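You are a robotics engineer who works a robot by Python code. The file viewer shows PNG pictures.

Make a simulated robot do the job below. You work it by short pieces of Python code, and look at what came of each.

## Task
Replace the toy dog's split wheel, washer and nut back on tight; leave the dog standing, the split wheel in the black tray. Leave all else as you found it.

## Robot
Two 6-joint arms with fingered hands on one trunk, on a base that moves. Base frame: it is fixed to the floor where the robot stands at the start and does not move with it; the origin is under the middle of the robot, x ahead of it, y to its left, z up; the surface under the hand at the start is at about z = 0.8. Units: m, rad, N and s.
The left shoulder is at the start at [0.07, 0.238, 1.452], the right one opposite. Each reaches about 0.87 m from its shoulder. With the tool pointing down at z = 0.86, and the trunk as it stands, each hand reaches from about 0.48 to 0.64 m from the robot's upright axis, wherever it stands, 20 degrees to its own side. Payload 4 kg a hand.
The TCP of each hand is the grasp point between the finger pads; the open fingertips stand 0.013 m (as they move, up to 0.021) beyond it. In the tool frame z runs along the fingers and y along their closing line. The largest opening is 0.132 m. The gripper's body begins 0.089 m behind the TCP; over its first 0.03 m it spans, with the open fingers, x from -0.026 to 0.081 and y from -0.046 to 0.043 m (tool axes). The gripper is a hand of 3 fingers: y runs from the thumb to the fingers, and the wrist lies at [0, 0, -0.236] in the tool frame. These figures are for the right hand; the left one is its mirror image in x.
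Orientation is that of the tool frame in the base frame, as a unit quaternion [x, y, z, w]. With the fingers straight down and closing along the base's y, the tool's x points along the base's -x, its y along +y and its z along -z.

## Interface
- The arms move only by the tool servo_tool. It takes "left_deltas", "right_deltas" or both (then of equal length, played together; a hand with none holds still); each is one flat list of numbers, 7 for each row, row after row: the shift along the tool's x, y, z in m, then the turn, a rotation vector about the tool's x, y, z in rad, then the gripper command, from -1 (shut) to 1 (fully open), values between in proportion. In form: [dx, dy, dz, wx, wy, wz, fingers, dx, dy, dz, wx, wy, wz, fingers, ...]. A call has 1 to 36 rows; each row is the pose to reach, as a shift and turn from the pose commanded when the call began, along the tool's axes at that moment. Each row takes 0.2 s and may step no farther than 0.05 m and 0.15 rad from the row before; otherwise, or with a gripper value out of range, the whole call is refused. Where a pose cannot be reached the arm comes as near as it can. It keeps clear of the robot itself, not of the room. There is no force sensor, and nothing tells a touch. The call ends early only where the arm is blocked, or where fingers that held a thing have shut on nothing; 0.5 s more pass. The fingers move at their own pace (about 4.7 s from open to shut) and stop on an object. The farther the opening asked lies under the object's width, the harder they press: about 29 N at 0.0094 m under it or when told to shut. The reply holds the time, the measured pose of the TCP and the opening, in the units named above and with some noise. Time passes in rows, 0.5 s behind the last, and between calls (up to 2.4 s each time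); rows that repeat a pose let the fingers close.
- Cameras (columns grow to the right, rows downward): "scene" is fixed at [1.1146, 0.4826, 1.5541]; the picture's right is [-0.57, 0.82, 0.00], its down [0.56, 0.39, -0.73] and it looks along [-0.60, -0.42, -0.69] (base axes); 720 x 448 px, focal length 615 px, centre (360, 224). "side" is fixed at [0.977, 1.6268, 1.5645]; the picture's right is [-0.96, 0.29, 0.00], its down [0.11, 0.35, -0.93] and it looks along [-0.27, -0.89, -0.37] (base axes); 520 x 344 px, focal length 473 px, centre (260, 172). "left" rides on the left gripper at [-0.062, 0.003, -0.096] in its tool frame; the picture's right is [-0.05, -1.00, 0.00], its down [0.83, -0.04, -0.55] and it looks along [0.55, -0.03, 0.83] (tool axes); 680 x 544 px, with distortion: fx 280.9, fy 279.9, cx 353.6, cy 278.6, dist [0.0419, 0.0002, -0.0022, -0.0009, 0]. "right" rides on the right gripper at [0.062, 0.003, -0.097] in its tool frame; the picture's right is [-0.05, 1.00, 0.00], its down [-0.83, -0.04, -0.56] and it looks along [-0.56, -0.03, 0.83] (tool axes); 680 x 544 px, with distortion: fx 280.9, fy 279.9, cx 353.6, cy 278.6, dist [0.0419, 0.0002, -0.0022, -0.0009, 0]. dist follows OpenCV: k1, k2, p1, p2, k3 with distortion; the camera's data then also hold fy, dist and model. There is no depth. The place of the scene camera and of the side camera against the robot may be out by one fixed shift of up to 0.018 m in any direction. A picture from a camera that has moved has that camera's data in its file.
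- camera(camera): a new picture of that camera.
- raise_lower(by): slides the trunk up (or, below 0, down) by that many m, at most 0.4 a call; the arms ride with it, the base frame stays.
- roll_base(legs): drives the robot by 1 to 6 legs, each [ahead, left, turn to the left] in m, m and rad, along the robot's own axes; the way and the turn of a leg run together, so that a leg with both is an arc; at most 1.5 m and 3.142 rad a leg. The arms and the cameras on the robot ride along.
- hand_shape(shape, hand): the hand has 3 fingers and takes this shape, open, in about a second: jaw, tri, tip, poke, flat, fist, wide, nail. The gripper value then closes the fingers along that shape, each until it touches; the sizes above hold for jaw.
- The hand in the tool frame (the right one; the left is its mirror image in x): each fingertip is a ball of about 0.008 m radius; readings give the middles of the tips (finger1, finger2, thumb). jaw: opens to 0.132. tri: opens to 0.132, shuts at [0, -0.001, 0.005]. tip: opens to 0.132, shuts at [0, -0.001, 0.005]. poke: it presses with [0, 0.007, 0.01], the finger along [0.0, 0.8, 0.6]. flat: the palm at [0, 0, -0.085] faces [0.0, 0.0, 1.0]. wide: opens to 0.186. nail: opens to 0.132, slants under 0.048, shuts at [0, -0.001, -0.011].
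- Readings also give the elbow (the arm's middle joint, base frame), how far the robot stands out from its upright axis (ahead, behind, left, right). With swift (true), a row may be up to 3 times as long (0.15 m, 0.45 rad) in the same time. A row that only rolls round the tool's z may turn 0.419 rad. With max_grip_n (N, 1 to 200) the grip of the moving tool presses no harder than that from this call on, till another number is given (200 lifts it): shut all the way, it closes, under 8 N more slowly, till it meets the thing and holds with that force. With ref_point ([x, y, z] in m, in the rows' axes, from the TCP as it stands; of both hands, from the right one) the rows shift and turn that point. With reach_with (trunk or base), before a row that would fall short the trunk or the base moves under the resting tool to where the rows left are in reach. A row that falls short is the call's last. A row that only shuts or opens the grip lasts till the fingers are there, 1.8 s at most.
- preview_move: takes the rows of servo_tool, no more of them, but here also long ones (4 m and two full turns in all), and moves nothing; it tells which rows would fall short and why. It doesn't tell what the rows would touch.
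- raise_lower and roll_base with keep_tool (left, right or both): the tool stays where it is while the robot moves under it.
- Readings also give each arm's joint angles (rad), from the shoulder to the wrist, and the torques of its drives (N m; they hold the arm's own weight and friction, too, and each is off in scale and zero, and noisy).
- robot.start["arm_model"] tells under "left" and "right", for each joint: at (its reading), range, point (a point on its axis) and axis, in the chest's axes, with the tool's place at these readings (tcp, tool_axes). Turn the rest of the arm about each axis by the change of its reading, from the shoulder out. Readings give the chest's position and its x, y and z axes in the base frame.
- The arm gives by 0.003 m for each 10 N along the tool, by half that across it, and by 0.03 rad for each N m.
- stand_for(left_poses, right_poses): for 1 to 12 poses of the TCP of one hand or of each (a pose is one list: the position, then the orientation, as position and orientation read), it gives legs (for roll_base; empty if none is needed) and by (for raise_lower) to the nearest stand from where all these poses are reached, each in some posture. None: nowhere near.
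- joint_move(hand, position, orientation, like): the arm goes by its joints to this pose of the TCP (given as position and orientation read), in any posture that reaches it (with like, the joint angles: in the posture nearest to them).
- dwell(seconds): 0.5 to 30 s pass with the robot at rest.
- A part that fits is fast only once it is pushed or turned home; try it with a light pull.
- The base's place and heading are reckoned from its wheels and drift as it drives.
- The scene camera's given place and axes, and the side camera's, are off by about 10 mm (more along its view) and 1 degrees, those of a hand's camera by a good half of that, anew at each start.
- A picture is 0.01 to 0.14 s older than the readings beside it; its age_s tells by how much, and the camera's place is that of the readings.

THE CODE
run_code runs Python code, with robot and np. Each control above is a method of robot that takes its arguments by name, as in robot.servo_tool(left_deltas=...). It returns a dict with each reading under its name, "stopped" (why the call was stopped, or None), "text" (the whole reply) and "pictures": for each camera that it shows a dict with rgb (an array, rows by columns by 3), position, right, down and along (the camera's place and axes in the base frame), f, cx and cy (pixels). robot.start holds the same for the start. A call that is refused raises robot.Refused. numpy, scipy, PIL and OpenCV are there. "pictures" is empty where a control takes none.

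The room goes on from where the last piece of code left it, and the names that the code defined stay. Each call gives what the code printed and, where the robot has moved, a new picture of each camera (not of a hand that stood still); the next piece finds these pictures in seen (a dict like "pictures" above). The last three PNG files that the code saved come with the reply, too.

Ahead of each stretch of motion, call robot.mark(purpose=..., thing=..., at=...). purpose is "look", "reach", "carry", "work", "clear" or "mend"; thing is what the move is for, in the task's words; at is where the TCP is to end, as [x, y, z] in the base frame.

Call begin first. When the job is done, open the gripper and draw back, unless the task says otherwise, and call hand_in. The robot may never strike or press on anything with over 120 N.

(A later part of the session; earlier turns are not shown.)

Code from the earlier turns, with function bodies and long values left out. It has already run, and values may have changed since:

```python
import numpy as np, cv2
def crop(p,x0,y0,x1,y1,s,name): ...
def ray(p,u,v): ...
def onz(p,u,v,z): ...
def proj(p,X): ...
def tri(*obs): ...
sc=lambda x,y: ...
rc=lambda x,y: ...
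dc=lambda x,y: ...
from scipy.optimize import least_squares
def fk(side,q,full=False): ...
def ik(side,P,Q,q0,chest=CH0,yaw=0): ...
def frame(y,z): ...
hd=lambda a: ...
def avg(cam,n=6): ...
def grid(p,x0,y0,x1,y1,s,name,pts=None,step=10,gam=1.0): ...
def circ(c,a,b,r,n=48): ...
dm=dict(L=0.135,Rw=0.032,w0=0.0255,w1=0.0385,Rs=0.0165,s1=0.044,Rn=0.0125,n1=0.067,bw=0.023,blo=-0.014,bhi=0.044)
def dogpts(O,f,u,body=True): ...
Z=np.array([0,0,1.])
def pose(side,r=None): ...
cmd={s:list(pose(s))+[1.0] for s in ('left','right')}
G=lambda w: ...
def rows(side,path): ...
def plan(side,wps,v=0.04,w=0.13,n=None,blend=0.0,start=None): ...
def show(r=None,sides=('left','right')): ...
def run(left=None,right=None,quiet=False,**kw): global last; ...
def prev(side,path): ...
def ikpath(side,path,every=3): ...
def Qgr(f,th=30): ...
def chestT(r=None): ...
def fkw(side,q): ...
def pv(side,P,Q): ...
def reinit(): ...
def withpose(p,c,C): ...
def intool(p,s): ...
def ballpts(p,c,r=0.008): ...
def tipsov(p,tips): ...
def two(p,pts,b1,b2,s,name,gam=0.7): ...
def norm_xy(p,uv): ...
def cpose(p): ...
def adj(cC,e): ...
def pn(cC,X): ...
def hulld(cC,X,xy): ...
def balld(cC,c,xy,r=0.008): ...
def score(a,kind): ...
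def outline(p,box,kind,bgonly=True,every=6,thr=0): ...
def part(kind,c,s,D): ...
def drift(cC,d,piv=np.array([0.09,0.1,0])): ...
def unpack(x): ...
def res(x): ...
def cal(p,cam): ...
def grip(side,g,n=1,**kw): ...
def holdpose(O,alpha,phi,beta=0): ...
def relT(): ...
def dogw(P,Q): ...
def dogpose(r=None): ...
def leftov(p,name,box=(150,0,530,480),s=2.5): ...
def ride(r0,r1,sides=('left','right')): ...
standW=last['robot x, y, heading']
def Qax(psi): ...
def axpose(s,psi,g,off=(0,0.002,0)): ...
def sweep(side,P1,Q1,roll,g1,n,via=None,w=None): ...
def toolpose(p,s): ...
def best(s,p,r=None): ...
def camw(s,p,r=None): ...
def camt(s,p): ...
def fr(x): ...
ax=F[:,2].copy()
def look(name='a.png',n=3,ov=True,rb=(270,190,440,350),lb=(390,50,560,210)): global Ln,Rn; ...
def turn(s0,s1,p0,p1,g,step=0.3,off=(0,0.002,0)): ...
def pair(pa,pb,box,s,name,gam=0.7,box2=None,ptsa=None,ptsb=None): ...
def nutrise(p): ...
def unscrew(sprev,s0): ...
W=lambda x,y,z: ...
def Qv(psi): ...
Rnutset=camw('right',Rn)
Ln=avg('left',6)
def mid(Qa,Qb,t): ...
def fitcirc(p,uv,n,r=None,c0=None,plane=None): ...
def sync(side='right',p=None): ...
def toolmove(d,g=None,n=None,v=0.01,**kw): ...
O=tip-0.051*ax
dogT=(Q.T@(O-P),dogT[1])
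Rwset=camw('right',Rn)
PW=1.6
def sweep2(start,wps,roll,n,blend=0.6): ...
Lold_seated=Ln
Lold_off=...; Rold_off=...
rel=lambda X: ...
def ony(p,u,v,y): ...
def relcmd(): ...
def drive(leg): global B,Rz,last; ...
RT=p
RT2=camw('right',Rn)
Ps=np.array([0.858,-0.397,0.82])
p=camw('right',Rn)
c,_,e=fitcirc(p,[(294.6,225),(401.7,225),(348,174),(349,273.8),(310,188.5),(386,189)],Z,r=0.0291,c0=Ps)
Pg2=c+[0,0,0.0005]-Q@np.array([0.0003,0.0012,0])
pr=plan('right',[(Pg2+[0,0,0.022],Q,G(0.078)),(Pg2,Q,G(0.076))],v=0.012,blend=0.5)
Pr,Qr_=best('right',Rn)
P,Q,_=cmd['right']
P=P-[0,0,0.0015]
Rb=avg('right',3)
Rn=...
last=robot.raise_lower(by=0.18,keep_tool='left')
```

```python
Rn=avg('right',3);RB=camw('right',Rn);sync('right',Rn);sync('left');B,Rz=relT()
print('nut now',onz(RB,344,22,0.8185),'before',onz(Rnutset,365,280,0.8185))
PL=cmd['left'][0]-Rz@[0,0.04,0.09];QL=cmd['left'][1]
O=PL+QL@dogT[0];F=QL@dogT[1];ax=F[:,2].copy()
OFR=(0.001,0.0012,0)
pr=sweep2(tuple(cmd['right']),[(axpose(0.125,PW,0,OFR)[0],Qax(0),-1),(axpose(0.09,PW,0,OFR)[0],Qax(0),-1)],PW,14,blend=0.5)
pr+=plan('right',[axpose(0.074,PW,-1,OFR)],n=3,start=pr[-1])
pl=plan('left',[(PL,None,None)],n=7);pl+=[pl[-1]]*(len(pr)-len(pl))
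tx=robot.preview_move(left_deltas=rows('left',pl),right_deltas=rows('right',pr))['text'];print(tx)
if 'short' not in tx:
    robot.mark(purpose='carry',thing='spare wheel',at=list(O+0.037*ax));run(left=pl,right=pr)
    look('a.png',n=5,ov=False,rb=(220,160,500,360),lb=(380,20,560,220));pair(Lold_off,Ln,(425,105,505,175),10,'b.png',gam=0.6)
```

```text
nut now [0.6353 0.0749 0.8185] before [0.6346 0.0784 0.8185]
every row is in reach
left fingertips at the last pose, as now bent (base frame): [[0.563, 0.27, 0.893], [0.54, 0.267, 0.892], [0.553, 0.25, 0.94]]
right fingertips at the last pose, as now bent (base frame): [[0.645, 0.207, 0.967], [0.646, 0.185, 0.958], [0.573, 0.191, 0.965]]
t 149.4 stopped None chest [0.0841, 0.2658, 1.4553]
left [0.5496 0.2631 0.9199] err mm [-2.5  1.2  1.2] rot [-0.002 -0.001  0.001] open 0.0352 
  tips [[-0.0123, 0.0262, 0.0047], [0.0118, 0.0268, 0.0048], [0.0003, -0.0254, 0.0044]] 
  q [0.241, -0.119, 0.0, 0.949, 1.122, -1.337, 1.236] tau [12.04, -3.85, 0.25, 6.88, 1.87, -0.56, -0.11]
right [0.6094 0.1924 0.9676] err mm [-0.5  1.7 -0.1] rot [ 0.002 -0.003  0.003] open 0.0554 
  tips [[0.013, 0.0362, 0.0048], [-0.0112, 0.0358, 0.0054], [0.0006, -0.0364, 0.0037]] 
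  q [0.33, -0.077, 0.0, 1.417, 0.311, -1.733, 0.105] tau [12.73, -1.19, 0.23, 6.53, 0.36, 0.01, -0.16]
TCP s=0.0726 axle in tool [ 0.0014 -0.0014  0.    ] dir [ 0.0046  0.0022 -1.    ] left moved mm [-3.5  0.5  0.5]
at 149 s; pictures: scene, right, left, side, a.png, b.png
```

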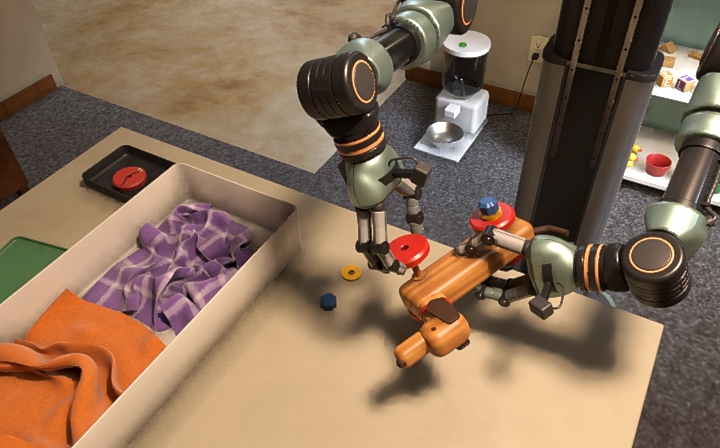

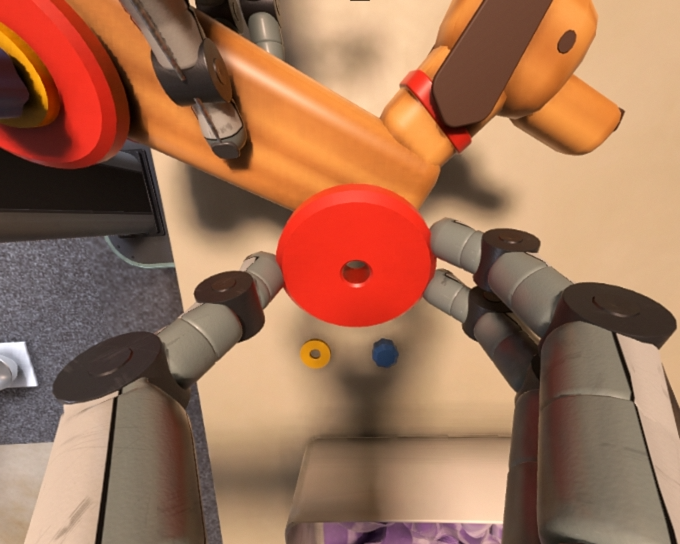

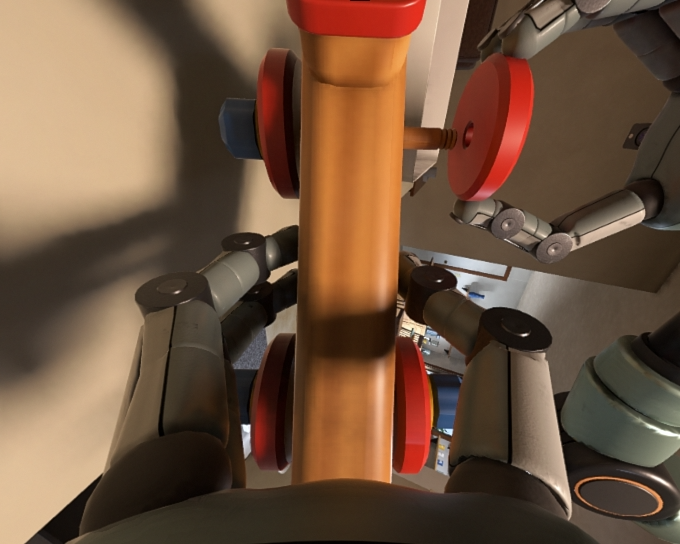

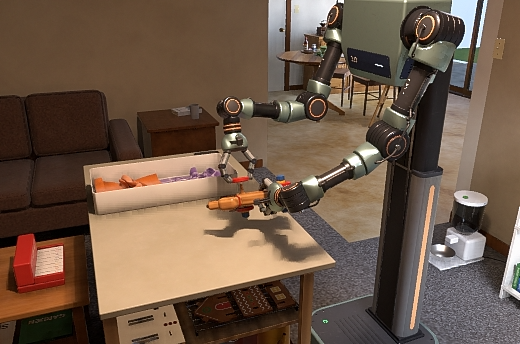

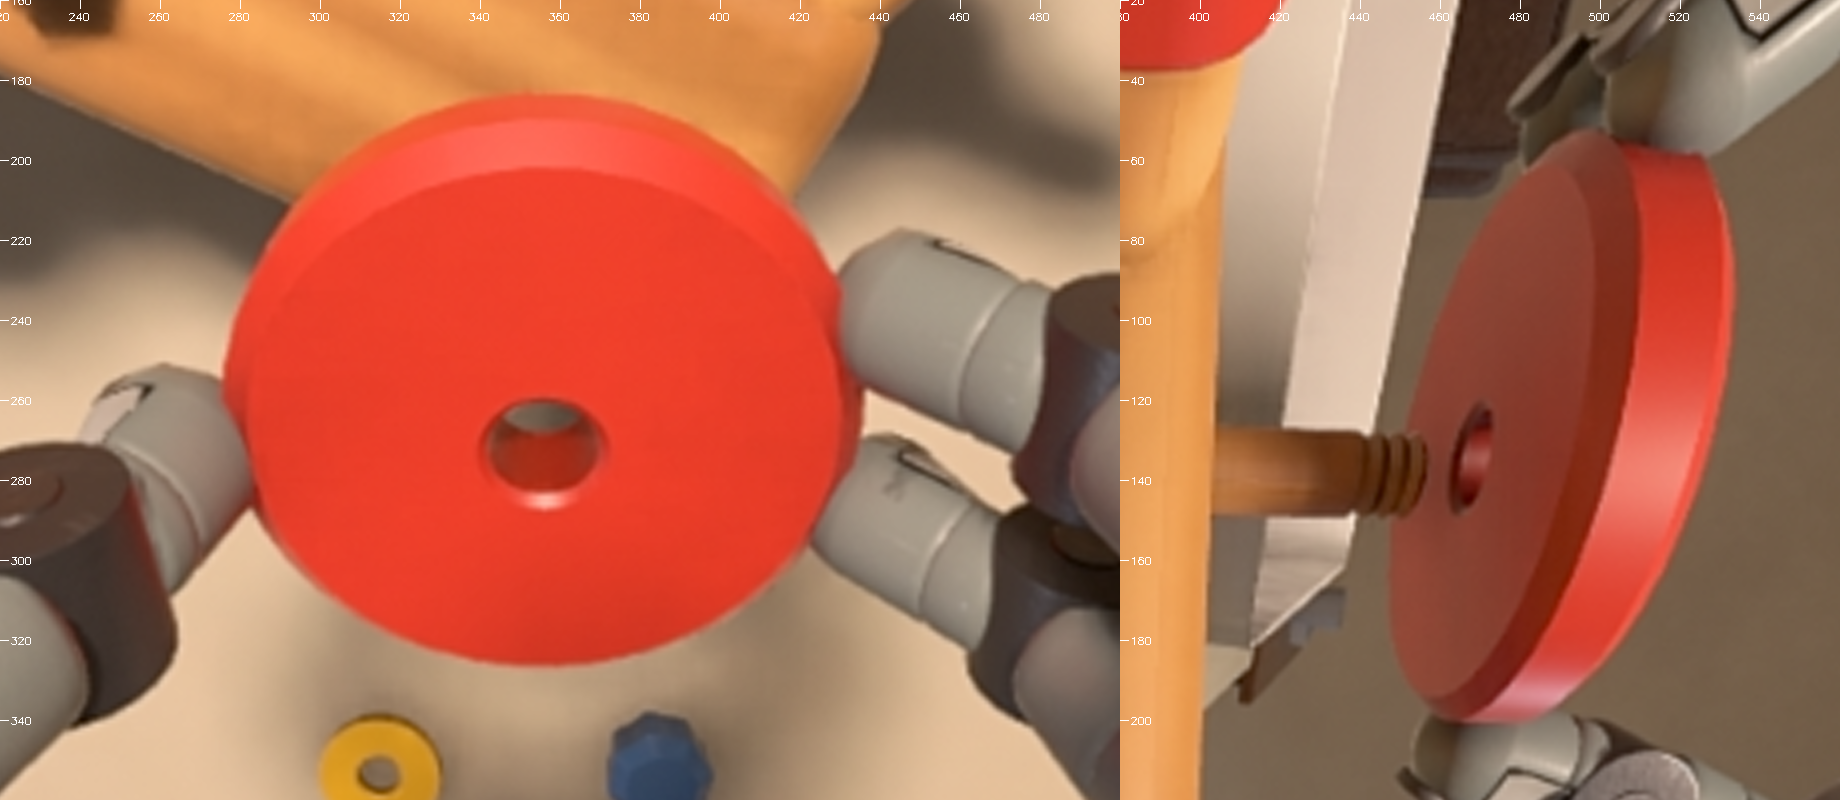

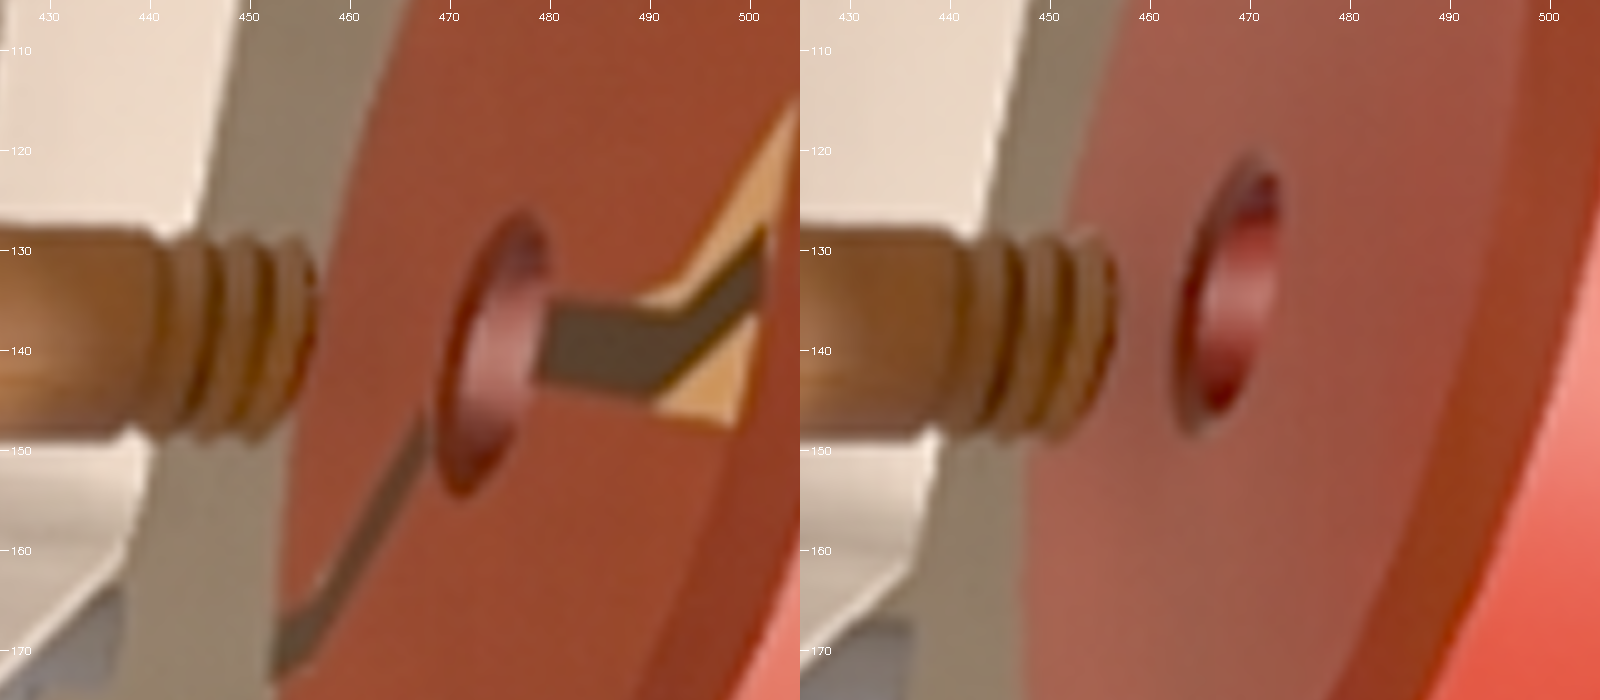

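```python
pt=camt('right',Rn);cw,_,e=fitcirc(pt,[(281.7,266),(430,266),(356,326),(356,201.6),(301,223),(411,222.5)],Z,r=0.0291,c0=np.zeros(3));print('new wheel top in tool',cw,e)
def fitwheelL(p,box,keep):
    pl_=camt('left',p);uv=outline(p,box,'red',bgonly=False,thr=-0.03);uv=uv[[keep(*x) for x in uv]];xy=norm_xy(p,uv);Fl=dogT[1]
    s=least_squares(lambda x:hulld(cpose(pl_),part('red',dogT[0]+Fl@x,Fl[:,2],dm),xy)*281,[0,0,0.03],loss='soft_l1',f_scale=0.5,x_scale=0.002)
    return s.x,np.median(abs(s.fun)),uv,proj(pl_,part('red',dogT[0]+Fl@s.x,Fl[:,2],dm))
k=lambda u,v:not(u<462 and 120<v<156) and not(v<72 and u>500)
a=fitwheelL(Lold_off,(440,45,556,215),k);b=fitwheelL(Ln,(436,40,550,212),k);print(a[:2],b[:2])
c_=fitwheelL(Lold_seated,(395,45,456,215),lambda u,v:v>170 and u>403 or 70<v<105 and u>430);print(c_[:2])
pair(Lold_off,Ln,(430,40,560,215),5,'a.png',ptsa=a[3],ptsb=b[3])
# the dog as the right camera sees it, now and when the old wheel came off
def track(pa,pb,u,v,h=14,R=25):
    A=np.asarray(pa['rgb'],np.float32);Bm=np.asarray(pb['rgb'],np.float32);m=cv2.matchTemplate(Bm[v-h-R:v+h+R+1,u-h-R:u+h+R+1],A[v-h:v+h+1,u-h:u+h+1],cv2.TM_CCOEFF_NORMED)
    j,i=np.unravel_index(m.argmax(),m.shape);q=lambda a,b,c:0.5*(a-c)/(a-2*b+c)
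    return u+i-R+q(*m[j,i-1:i+2]),v+j-R+q(*m[j-1:j+2,i]),m.max()
for u,v in ((448,130),(470,150),(422,82),(570,49)): print((u,v),np.round(track(Rold_off,Rn,u,v,12,15),2))
```

```text
new wheel top in tool [ 0.0012  0.0013 -0.0003] 0.0001457199452028872
(array([-0.0022,  0.0033,  0.0371]), np.float64(0.5720569140261329)) (array([0.0005, 0.0037, 0.0336]), np.float64(0.4288084084996189))
(array([-0.0022,  0.0018, -0.001 ]), np.float64(0.14634380056563034))
(448, 130) [444.64 125.13   0.99]
(470, 150) [466.72 145.67   0.97]
(422, 82) [418.11  75.65   0.99]
(570, 49) [567.9   41.81   0.99]
at 149 s; pictures: a.png
```

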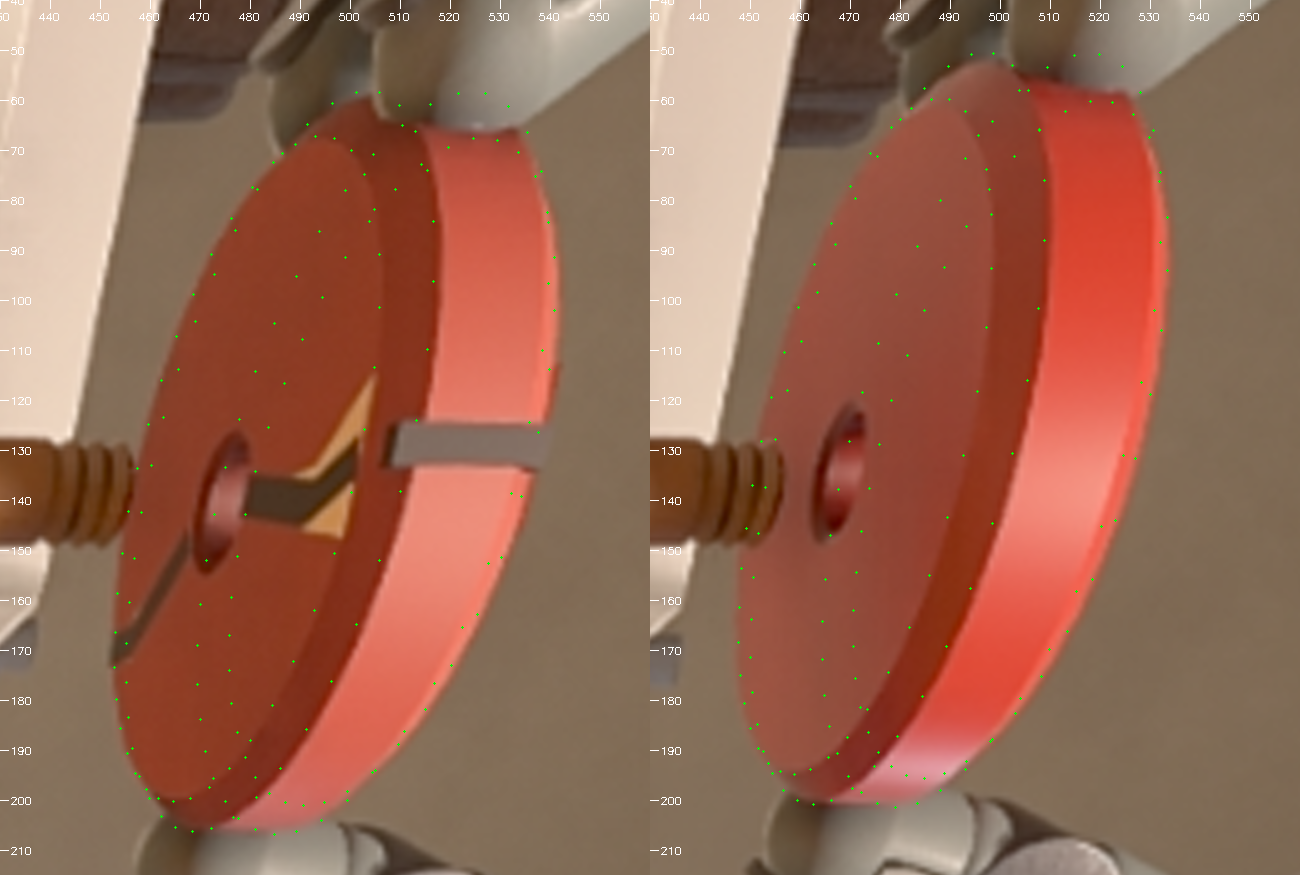

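```python
toolmove([0.0012,-0.0021,0.006],n=3)
look('a.png',n=4,ov=False,rb=(220,160,500,360),lb=(380,20,560,220));grid(Ln,425,105,505,175,10,'b.png',gam=0.6)
print(fitwheelL(Ln,(425,40,540,212),lambda u,v:not(u<462 and 120<v<156) and not(v<72 and u>488))[:2])
```

```text
t 150.2 stopped None chest [0.084, 0.2659, 1.4553]
left [0.5496 0.2631 0.9199] err mm [-2.5  1.2  1.2] rot [-0.002 -0.001  0.001] open 0.0352 
  tips [[-0.0123, 0.0262, 0.0047], [0.0118, 0.0268, 0.0048], [0.0003, -0.0254, 0.0044]] 
  q [0.241, -0.119, 0.0, 0.949, 1.121, -1.337, 1.236] tau [12.13, -3.85, 0.28, 6.93, 1.89, -0.56, -0.12]
right [0.6084 0.196  0.9639] err mm [0.9 2.1 1.3] rot [ 0.001 -0.004  0.003] open 0.0554 
  tips [[0.013, 0.0362, 0.0048], [-0.0112, 0.0358, 0.0054], [0.0006, -0.0364, 0.0037]] 
  q [0.325, -0.086, 0.0, 1.41, 0.302, -1.721, 0.101] tau [13.05, -1.86, 0.0, 6.5, 0.29, 0.01, -0.13]
TCP s=0.0679 axle in tool [-0.0003 -0.0005 -0.    ] dir [ 0.0036  0.0037 -1.    ] left moved mm [-3.6  0.5  0.5]
(array([-0.0016,  0.0049,  0.0283]), np.float64(0.49421439194006095))
at 150 s; pictures: scene, right, side, a.png, b.png
```

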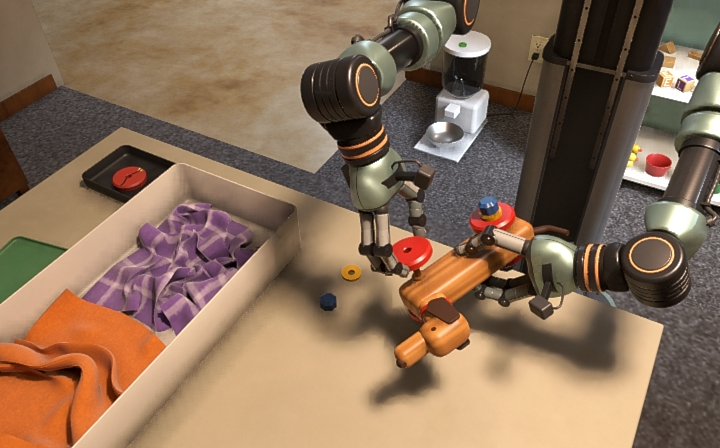

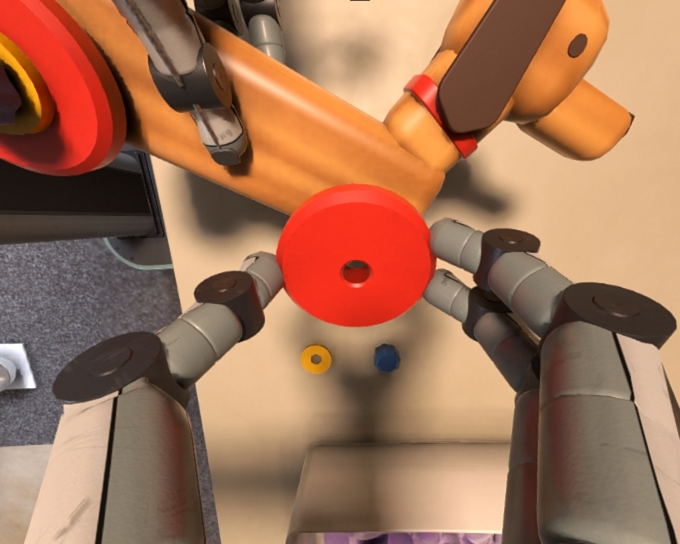

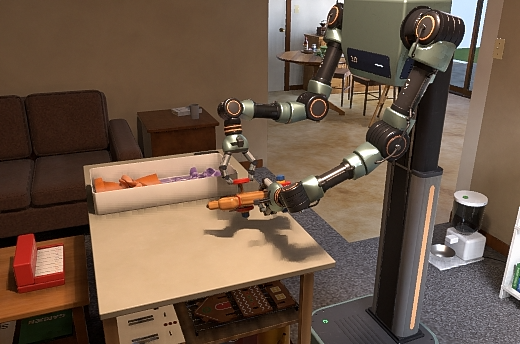

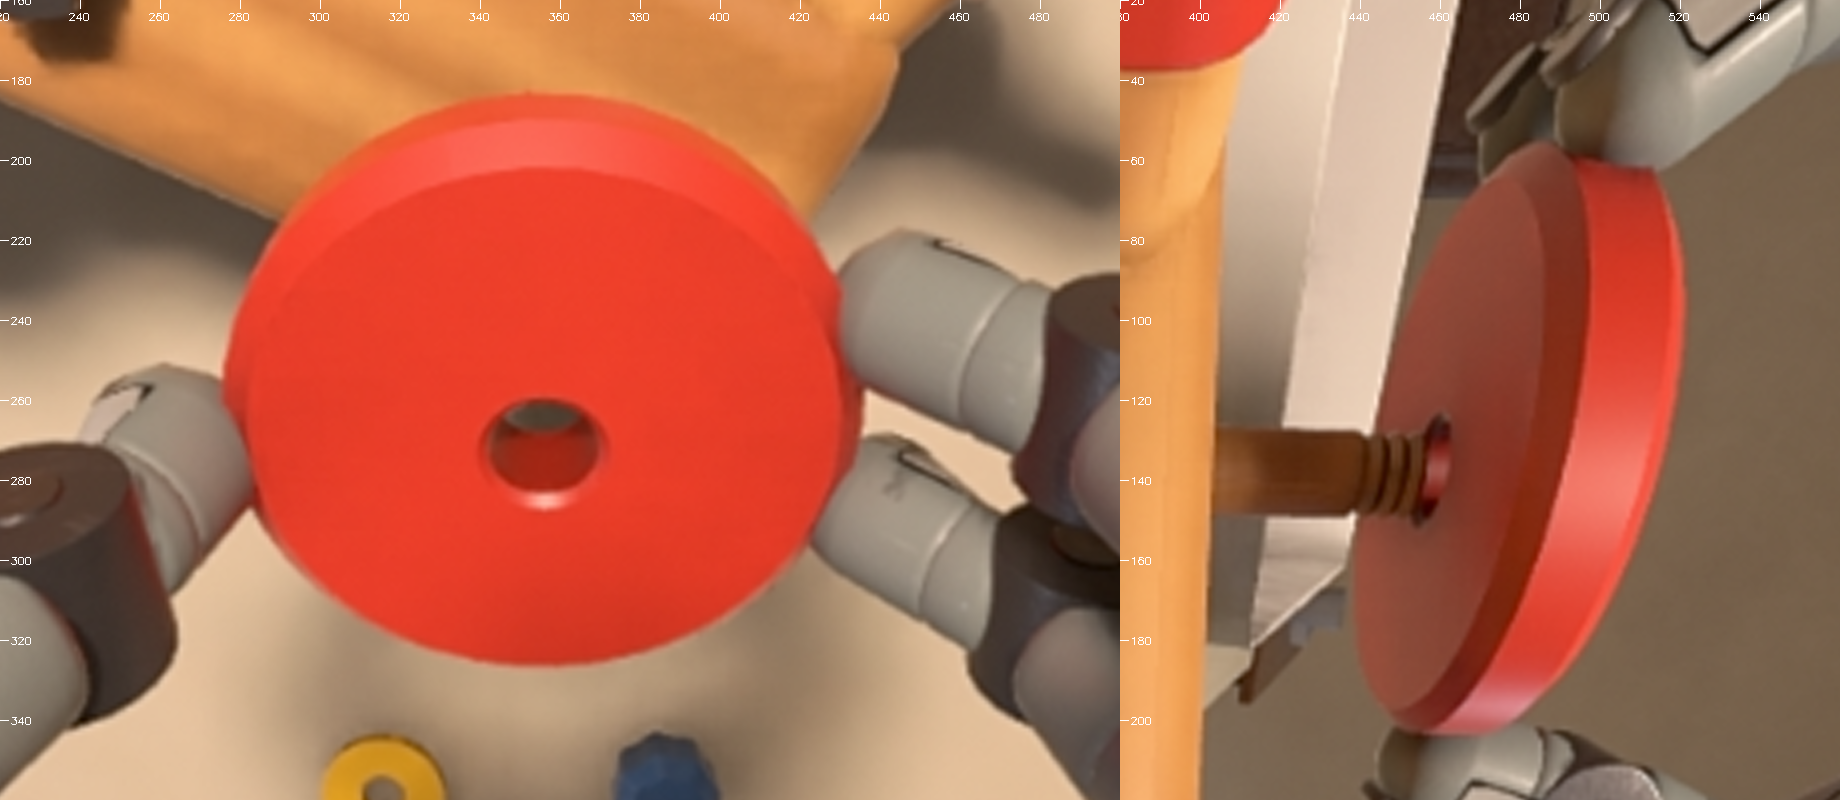

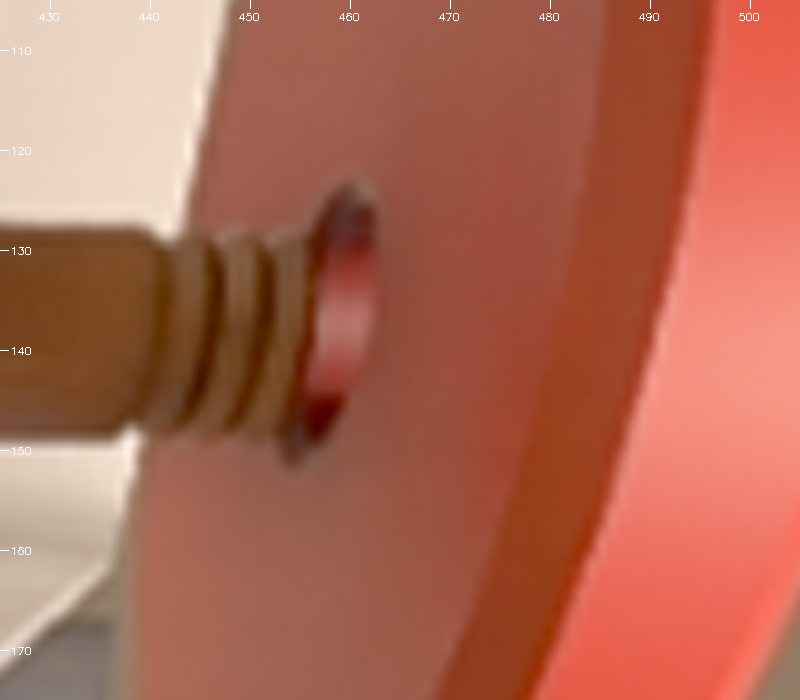

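```python
robot.mark(purpose='work',thing='spare wheel',at=list(O+0.037*ax))
P,Q,_=cmd['right']
run(right=[(P+Q@np.array(d),Q,-1) for d in ([-0.0004,-0.001,0.0015],[-0.0005,-0.0012,0.004],[-0.0005,-0.0012,0.0065],[-0.0005,-0.0012,0.0085])])
look('a.png',n=4,ov=False,rb=(220,160,500,360),lb=(380,20,560,220))
```

```text
t 151.4 stopped None chest [0.0839, 0.2658, 1.4553]
left [0.5495 0.2628 0.9199] err mm [-2.6  0.9  1.2] rot [ 0.001  0.002 -0.001] open 0.0352 
  tips [[-0.0123, 0.0262, 0.0047], [0.0118, 0.0268, 0.0048], [0.0003, -0.0254, 0.0044]] 
  q [0.241, -0.119, 0.0, 0.949, 1.119, -1.337, 1.237] tau [12.77, -3.66, 0.21, 7.07, 2.1, -0.51, -0.16]
right [0.6042 0.1973 0.9534] err mm [-1.8  0.8 -1.1] rot [ 0.001 -0.004  0.003] open 0.0556 
  tips [[0.013, 0.0362, 0.0048], [-0.0112, 0.0358, 0.0054], [0.0006, -0.0364, 0.0037]] 
  q [0.316, -0.089, 0.0, 1.393, 0.298, -1.696, 0.094] tau [12.84, -1.65, 0.09, 5.79, 0.15, -0.08, -0.08]
TCP s=0.0586 axle in tool [0.0017 0.0024 0.    ] dir [ 0.0018  0.0043 -1.    ] left moved mm [-3.6  0.   0.5]
at 151 s; pictures: scene, right, side, a.png
```

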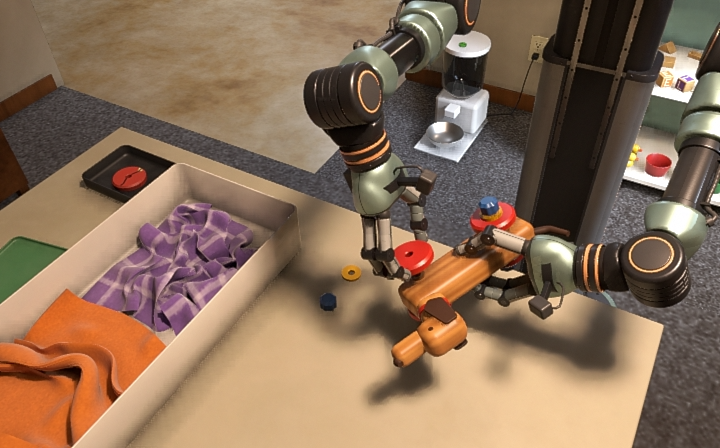

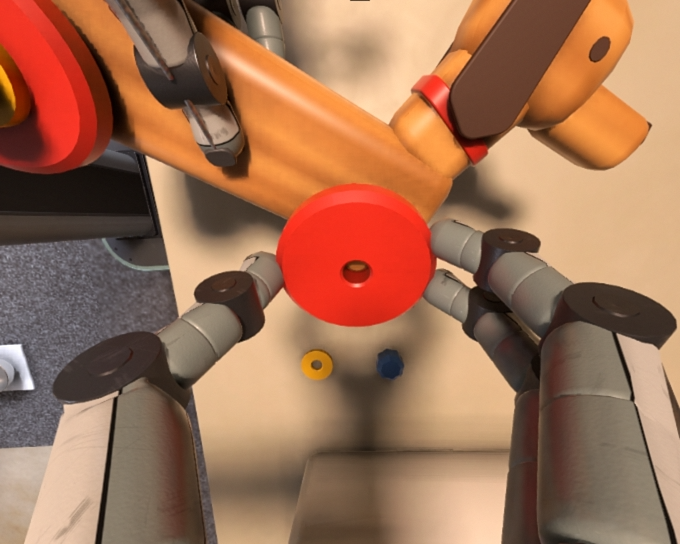

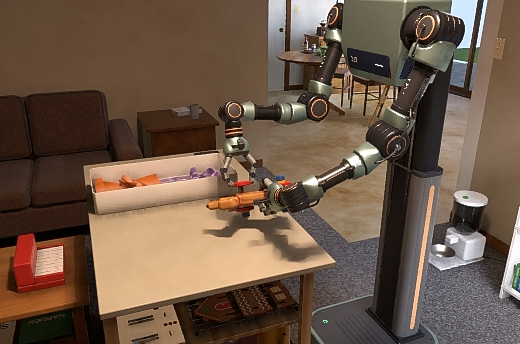

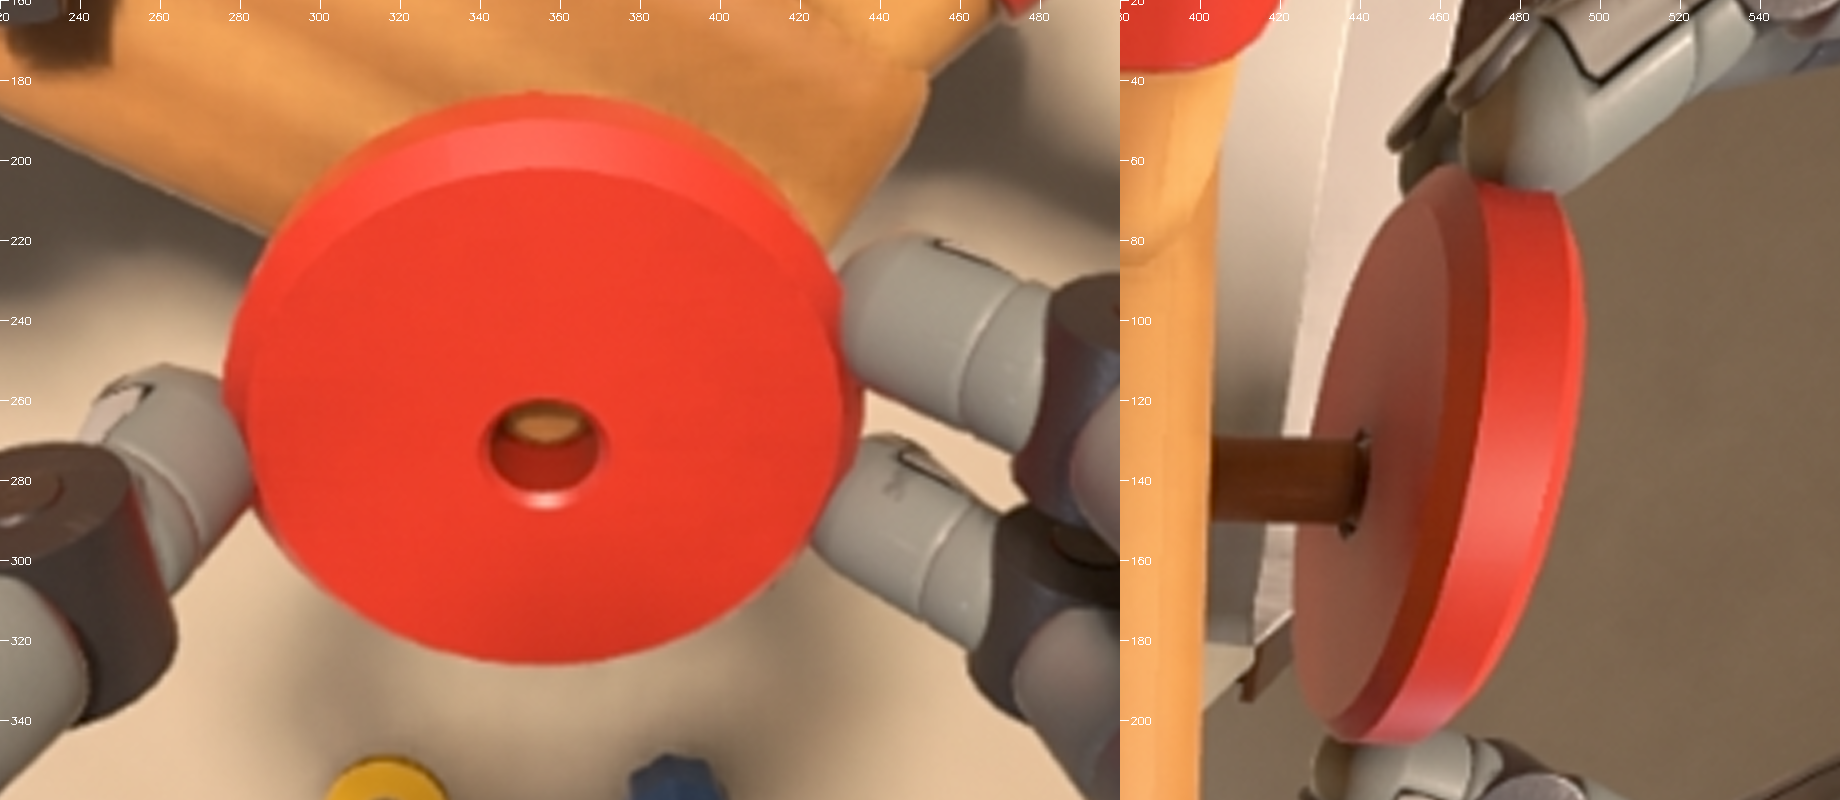

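```python
P,Q,_=cmd['right']
run(right=[(P+Q@np.array([0.0007,0.001,d]),Q,-1) for d in (0.003,0.008,0.013,0.017,0.020,0.0218)])
look('a.png',n=4,ov=False,rb=(220,160,500,360),lb=(380,20,560,220));print(nutrise(Ln));pair(Lold_seated,Ln,(395,85,475,185),9,'b.png')
```

```text
t 152.9 stopped None chest [0.084, 0.2659, 1.4553]
left [0.5497 0.263  0.9199] err mm [-2.4  1.1  1.2] rot [-0.002  0.001 -0.   ] open 0.0352 
  tips [[-0.0123, 0.0262, 0.0047], [0.0118, 0.0268, 0.0048], [0.0003, -0.0254, 0.0044]] 
  q [0.241, -0.119, 0.0, 0.948, 1.121, -1.337, 1.236] tau [11.94, -3.61, 0.25, 6.95, 1.89, -0.57, -0.11]
right [0.6056 0.2078 0.9347] err mm [-0.5  2.6  0.2] rot [ 0.004 -0.002  0.005] open 0.0556 
  tips [[0.013, 0.0362, 0.0048], [-0.0112, 0.0358, 0.0054], [0.0006, -0.0364, 0.0037]] 
  q [0.321, -0.106, 0.0, 1.323, 0.279, -1.634, 0.08] tau [13.65, -2.04, 0.12, 5.97, 0.22, 0.05, -0.14]
TCP s=0.0367 axle in tool [-0.0005  0.0011 -0.    ] dir [ 0.0056  0.0023 -1.    ] left moved mm [-3.4  0.4  0.5]
[483.3 444.6]
at 153 s; pictures: scene, right, side, a.png, b.png
```

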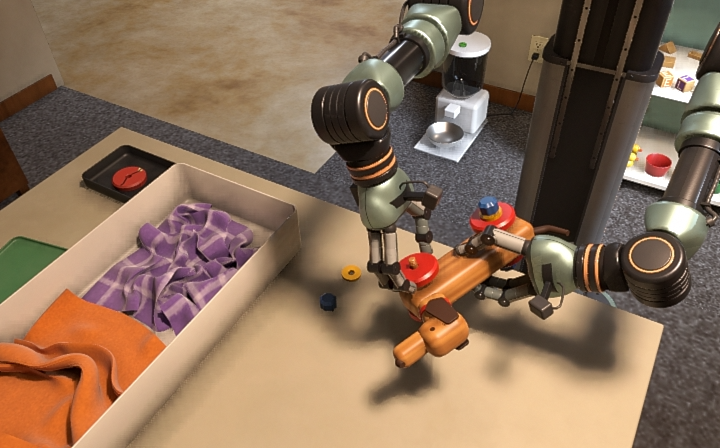

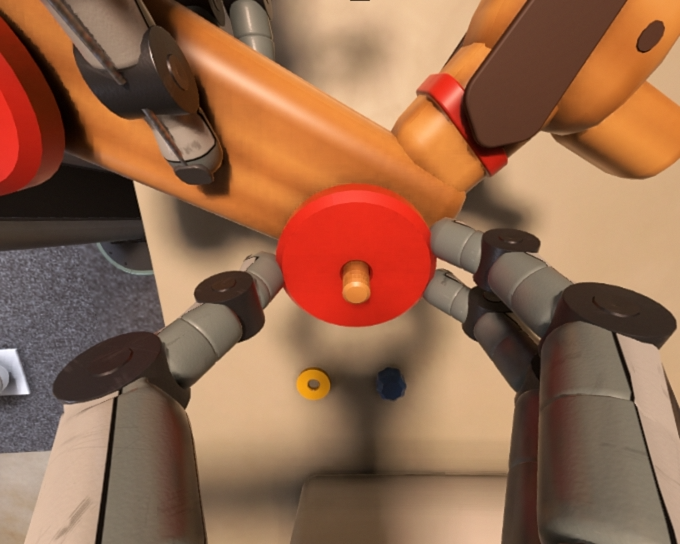

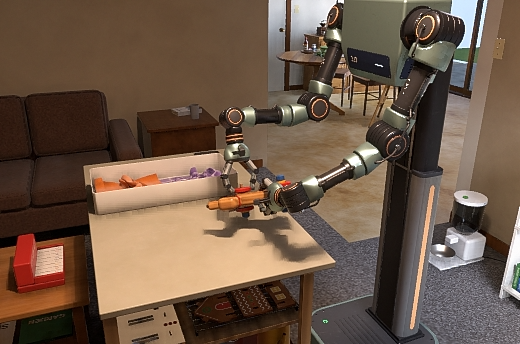

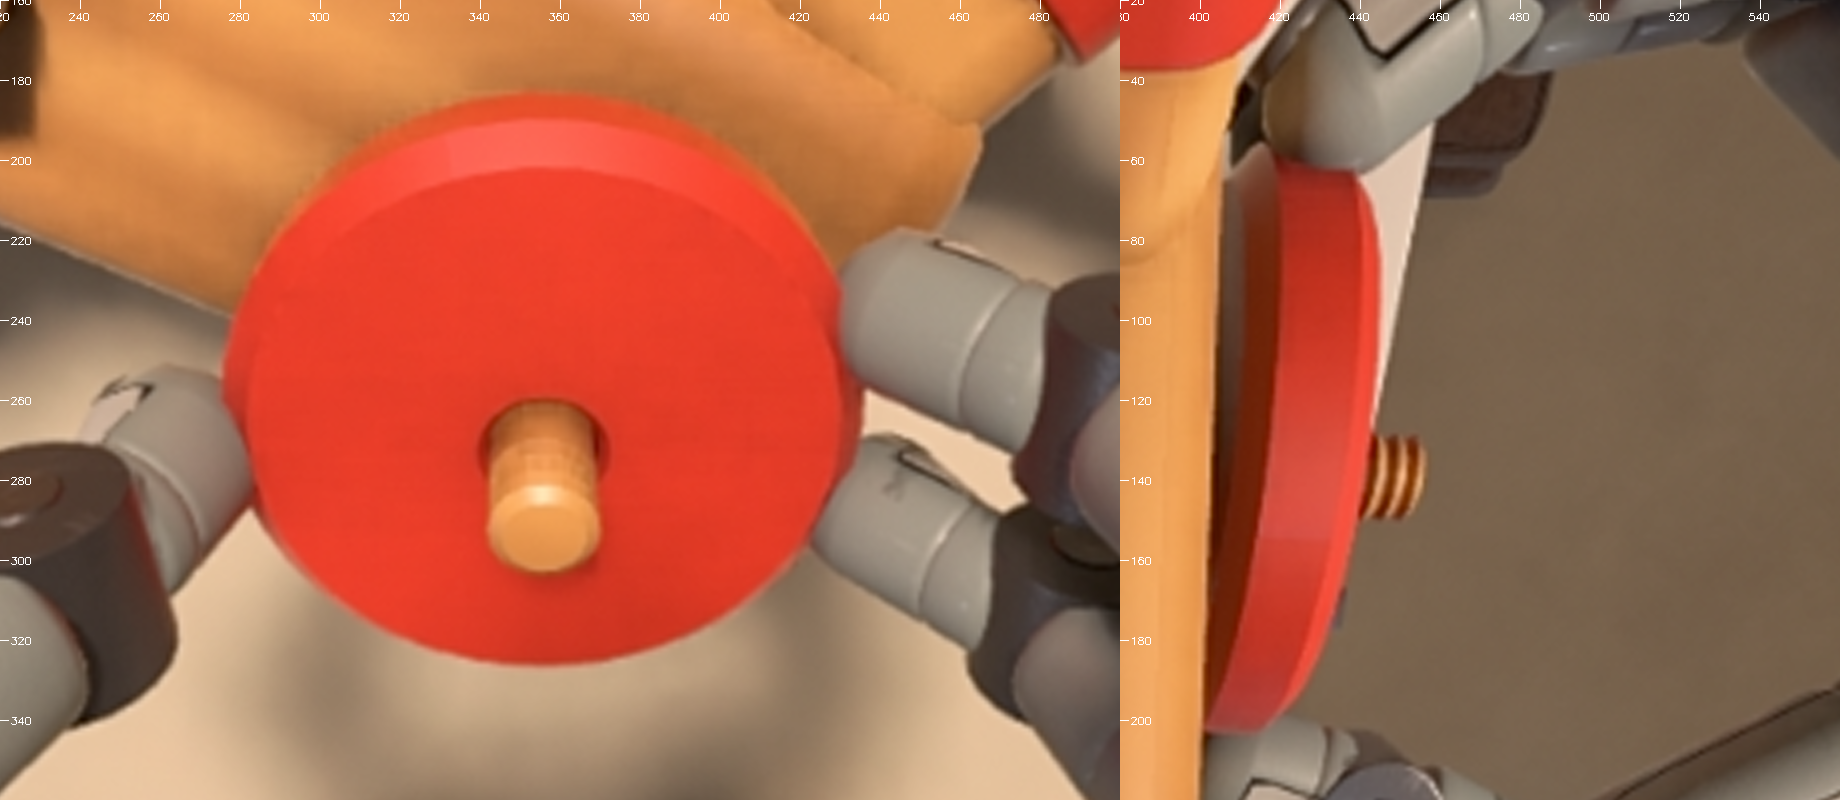

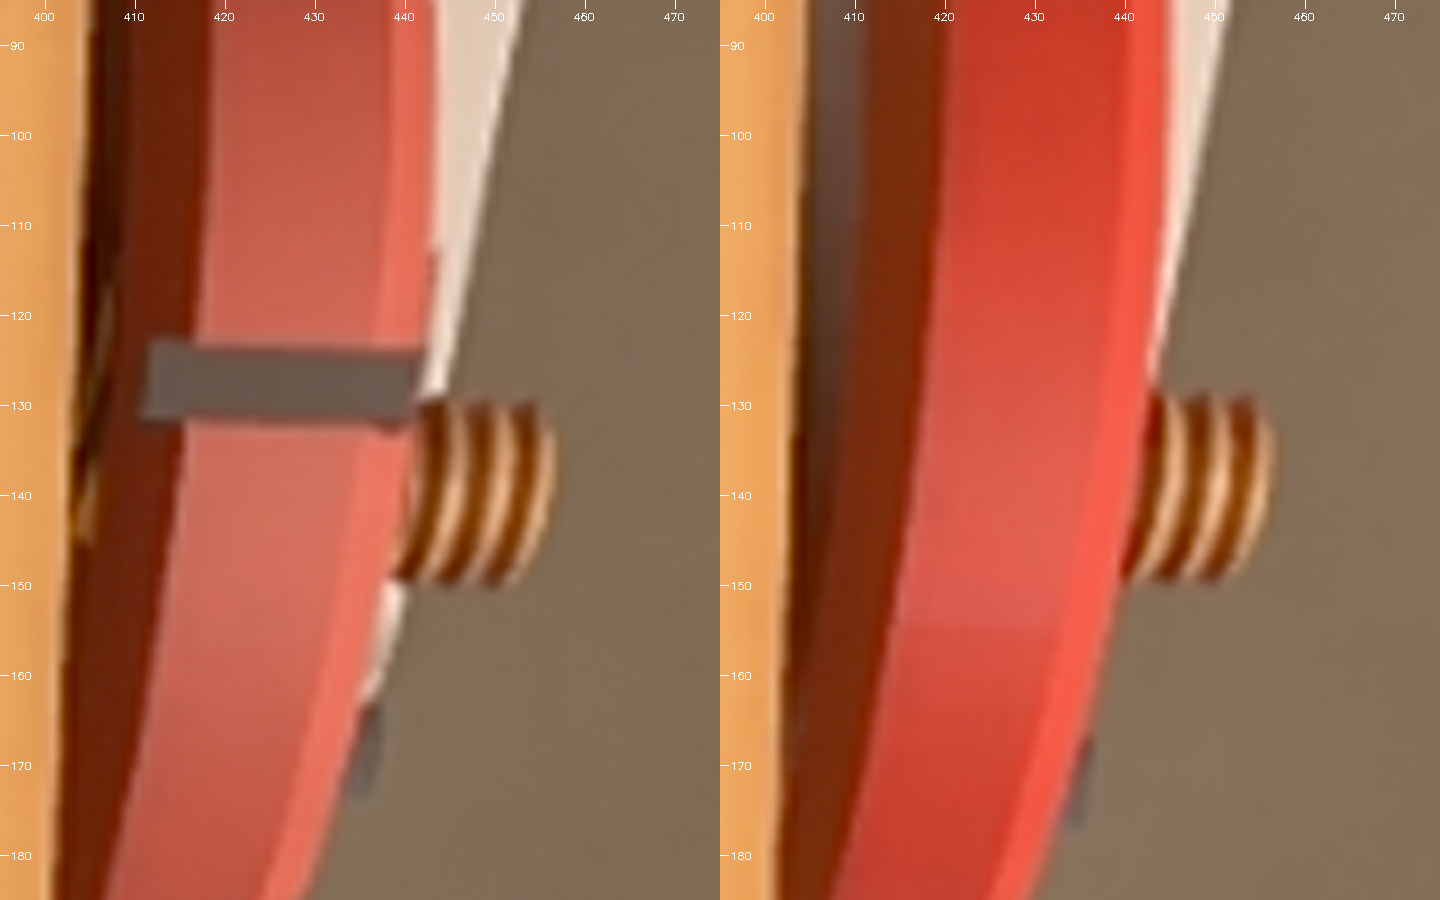

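```python
P,Q,_=cmd['right'];P=P+Q@np.array([0,0,0.0012])
run(right=[(P,Q,-1)],quiet=True)
robot.mark(purpose='clear',thing='spare wheel',at=list(O+0.09*ax))
run(right=[(P,Q,G(0.074))]);look('a.png',n=4,ov=False,rb=(220,160,500,420),lb=(380,0,560,260));print(nutrise(Ln))
p=camw('right',Rn);print('washer',onz(p,313.5,385,0.805),'was',onz(Rwset,355.2,258.5,0.805),'nut',onz(p,391,387,0.8185))
Lseat,Rseat=Ln,Rn;rseat=last
```

```text
t 154.7 stopped None chest [0.084, 0.2659, 1.4553]
left [0.5496 0.2631 0.9199] err mm [-2.5  1.2  1.2] rot [-0.     0.001 -0.   ] open 0.0352 
  tips [[-0.0123, 0.0262, 0.0047], [0.0118, 0.0268, 0.0048], [0.0003, -0.0254, 0.0044]] 
  q [0.241, -0.119, 0.0, 0.949, 1.121, -1.337, 1.236] tau [12.41, -4.18, 0.21, 6.95, 1.95, -0.57, -0.14]
right [0.6043 0.2065 0.9338] err mm [-1.8  0.9  0.4] rot [ 0.001 -0.004  0.003] open 0.0732 
  tips [[0.0122, 0.0438, 0.0049], [-0.0112, 0.0445, 0.0048], [0.0, -0.046, 0.0033]] 
  q [0.321, -0.108, 0.0, 1.319, 0.278, -1.63, 0.079] tau [13.02, -1.79, 0.3, 6.15, 0.36, -0.05, -0.14]
TCP s=0.0362 axle in tool [0.0001 0.0016 0.    ] dir [ 0.0027  0.0031 -1.    ] left moved mm [-3.6  0.4  0.4]
[475.4 442.7]
washer [0.5647 0.0701 0.805 ] was [0.5631 0.0716 0.805 ] nut [0.6371 0.0802 0.8185]
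at 155 s; pictures: scene, right, side, a.png
```

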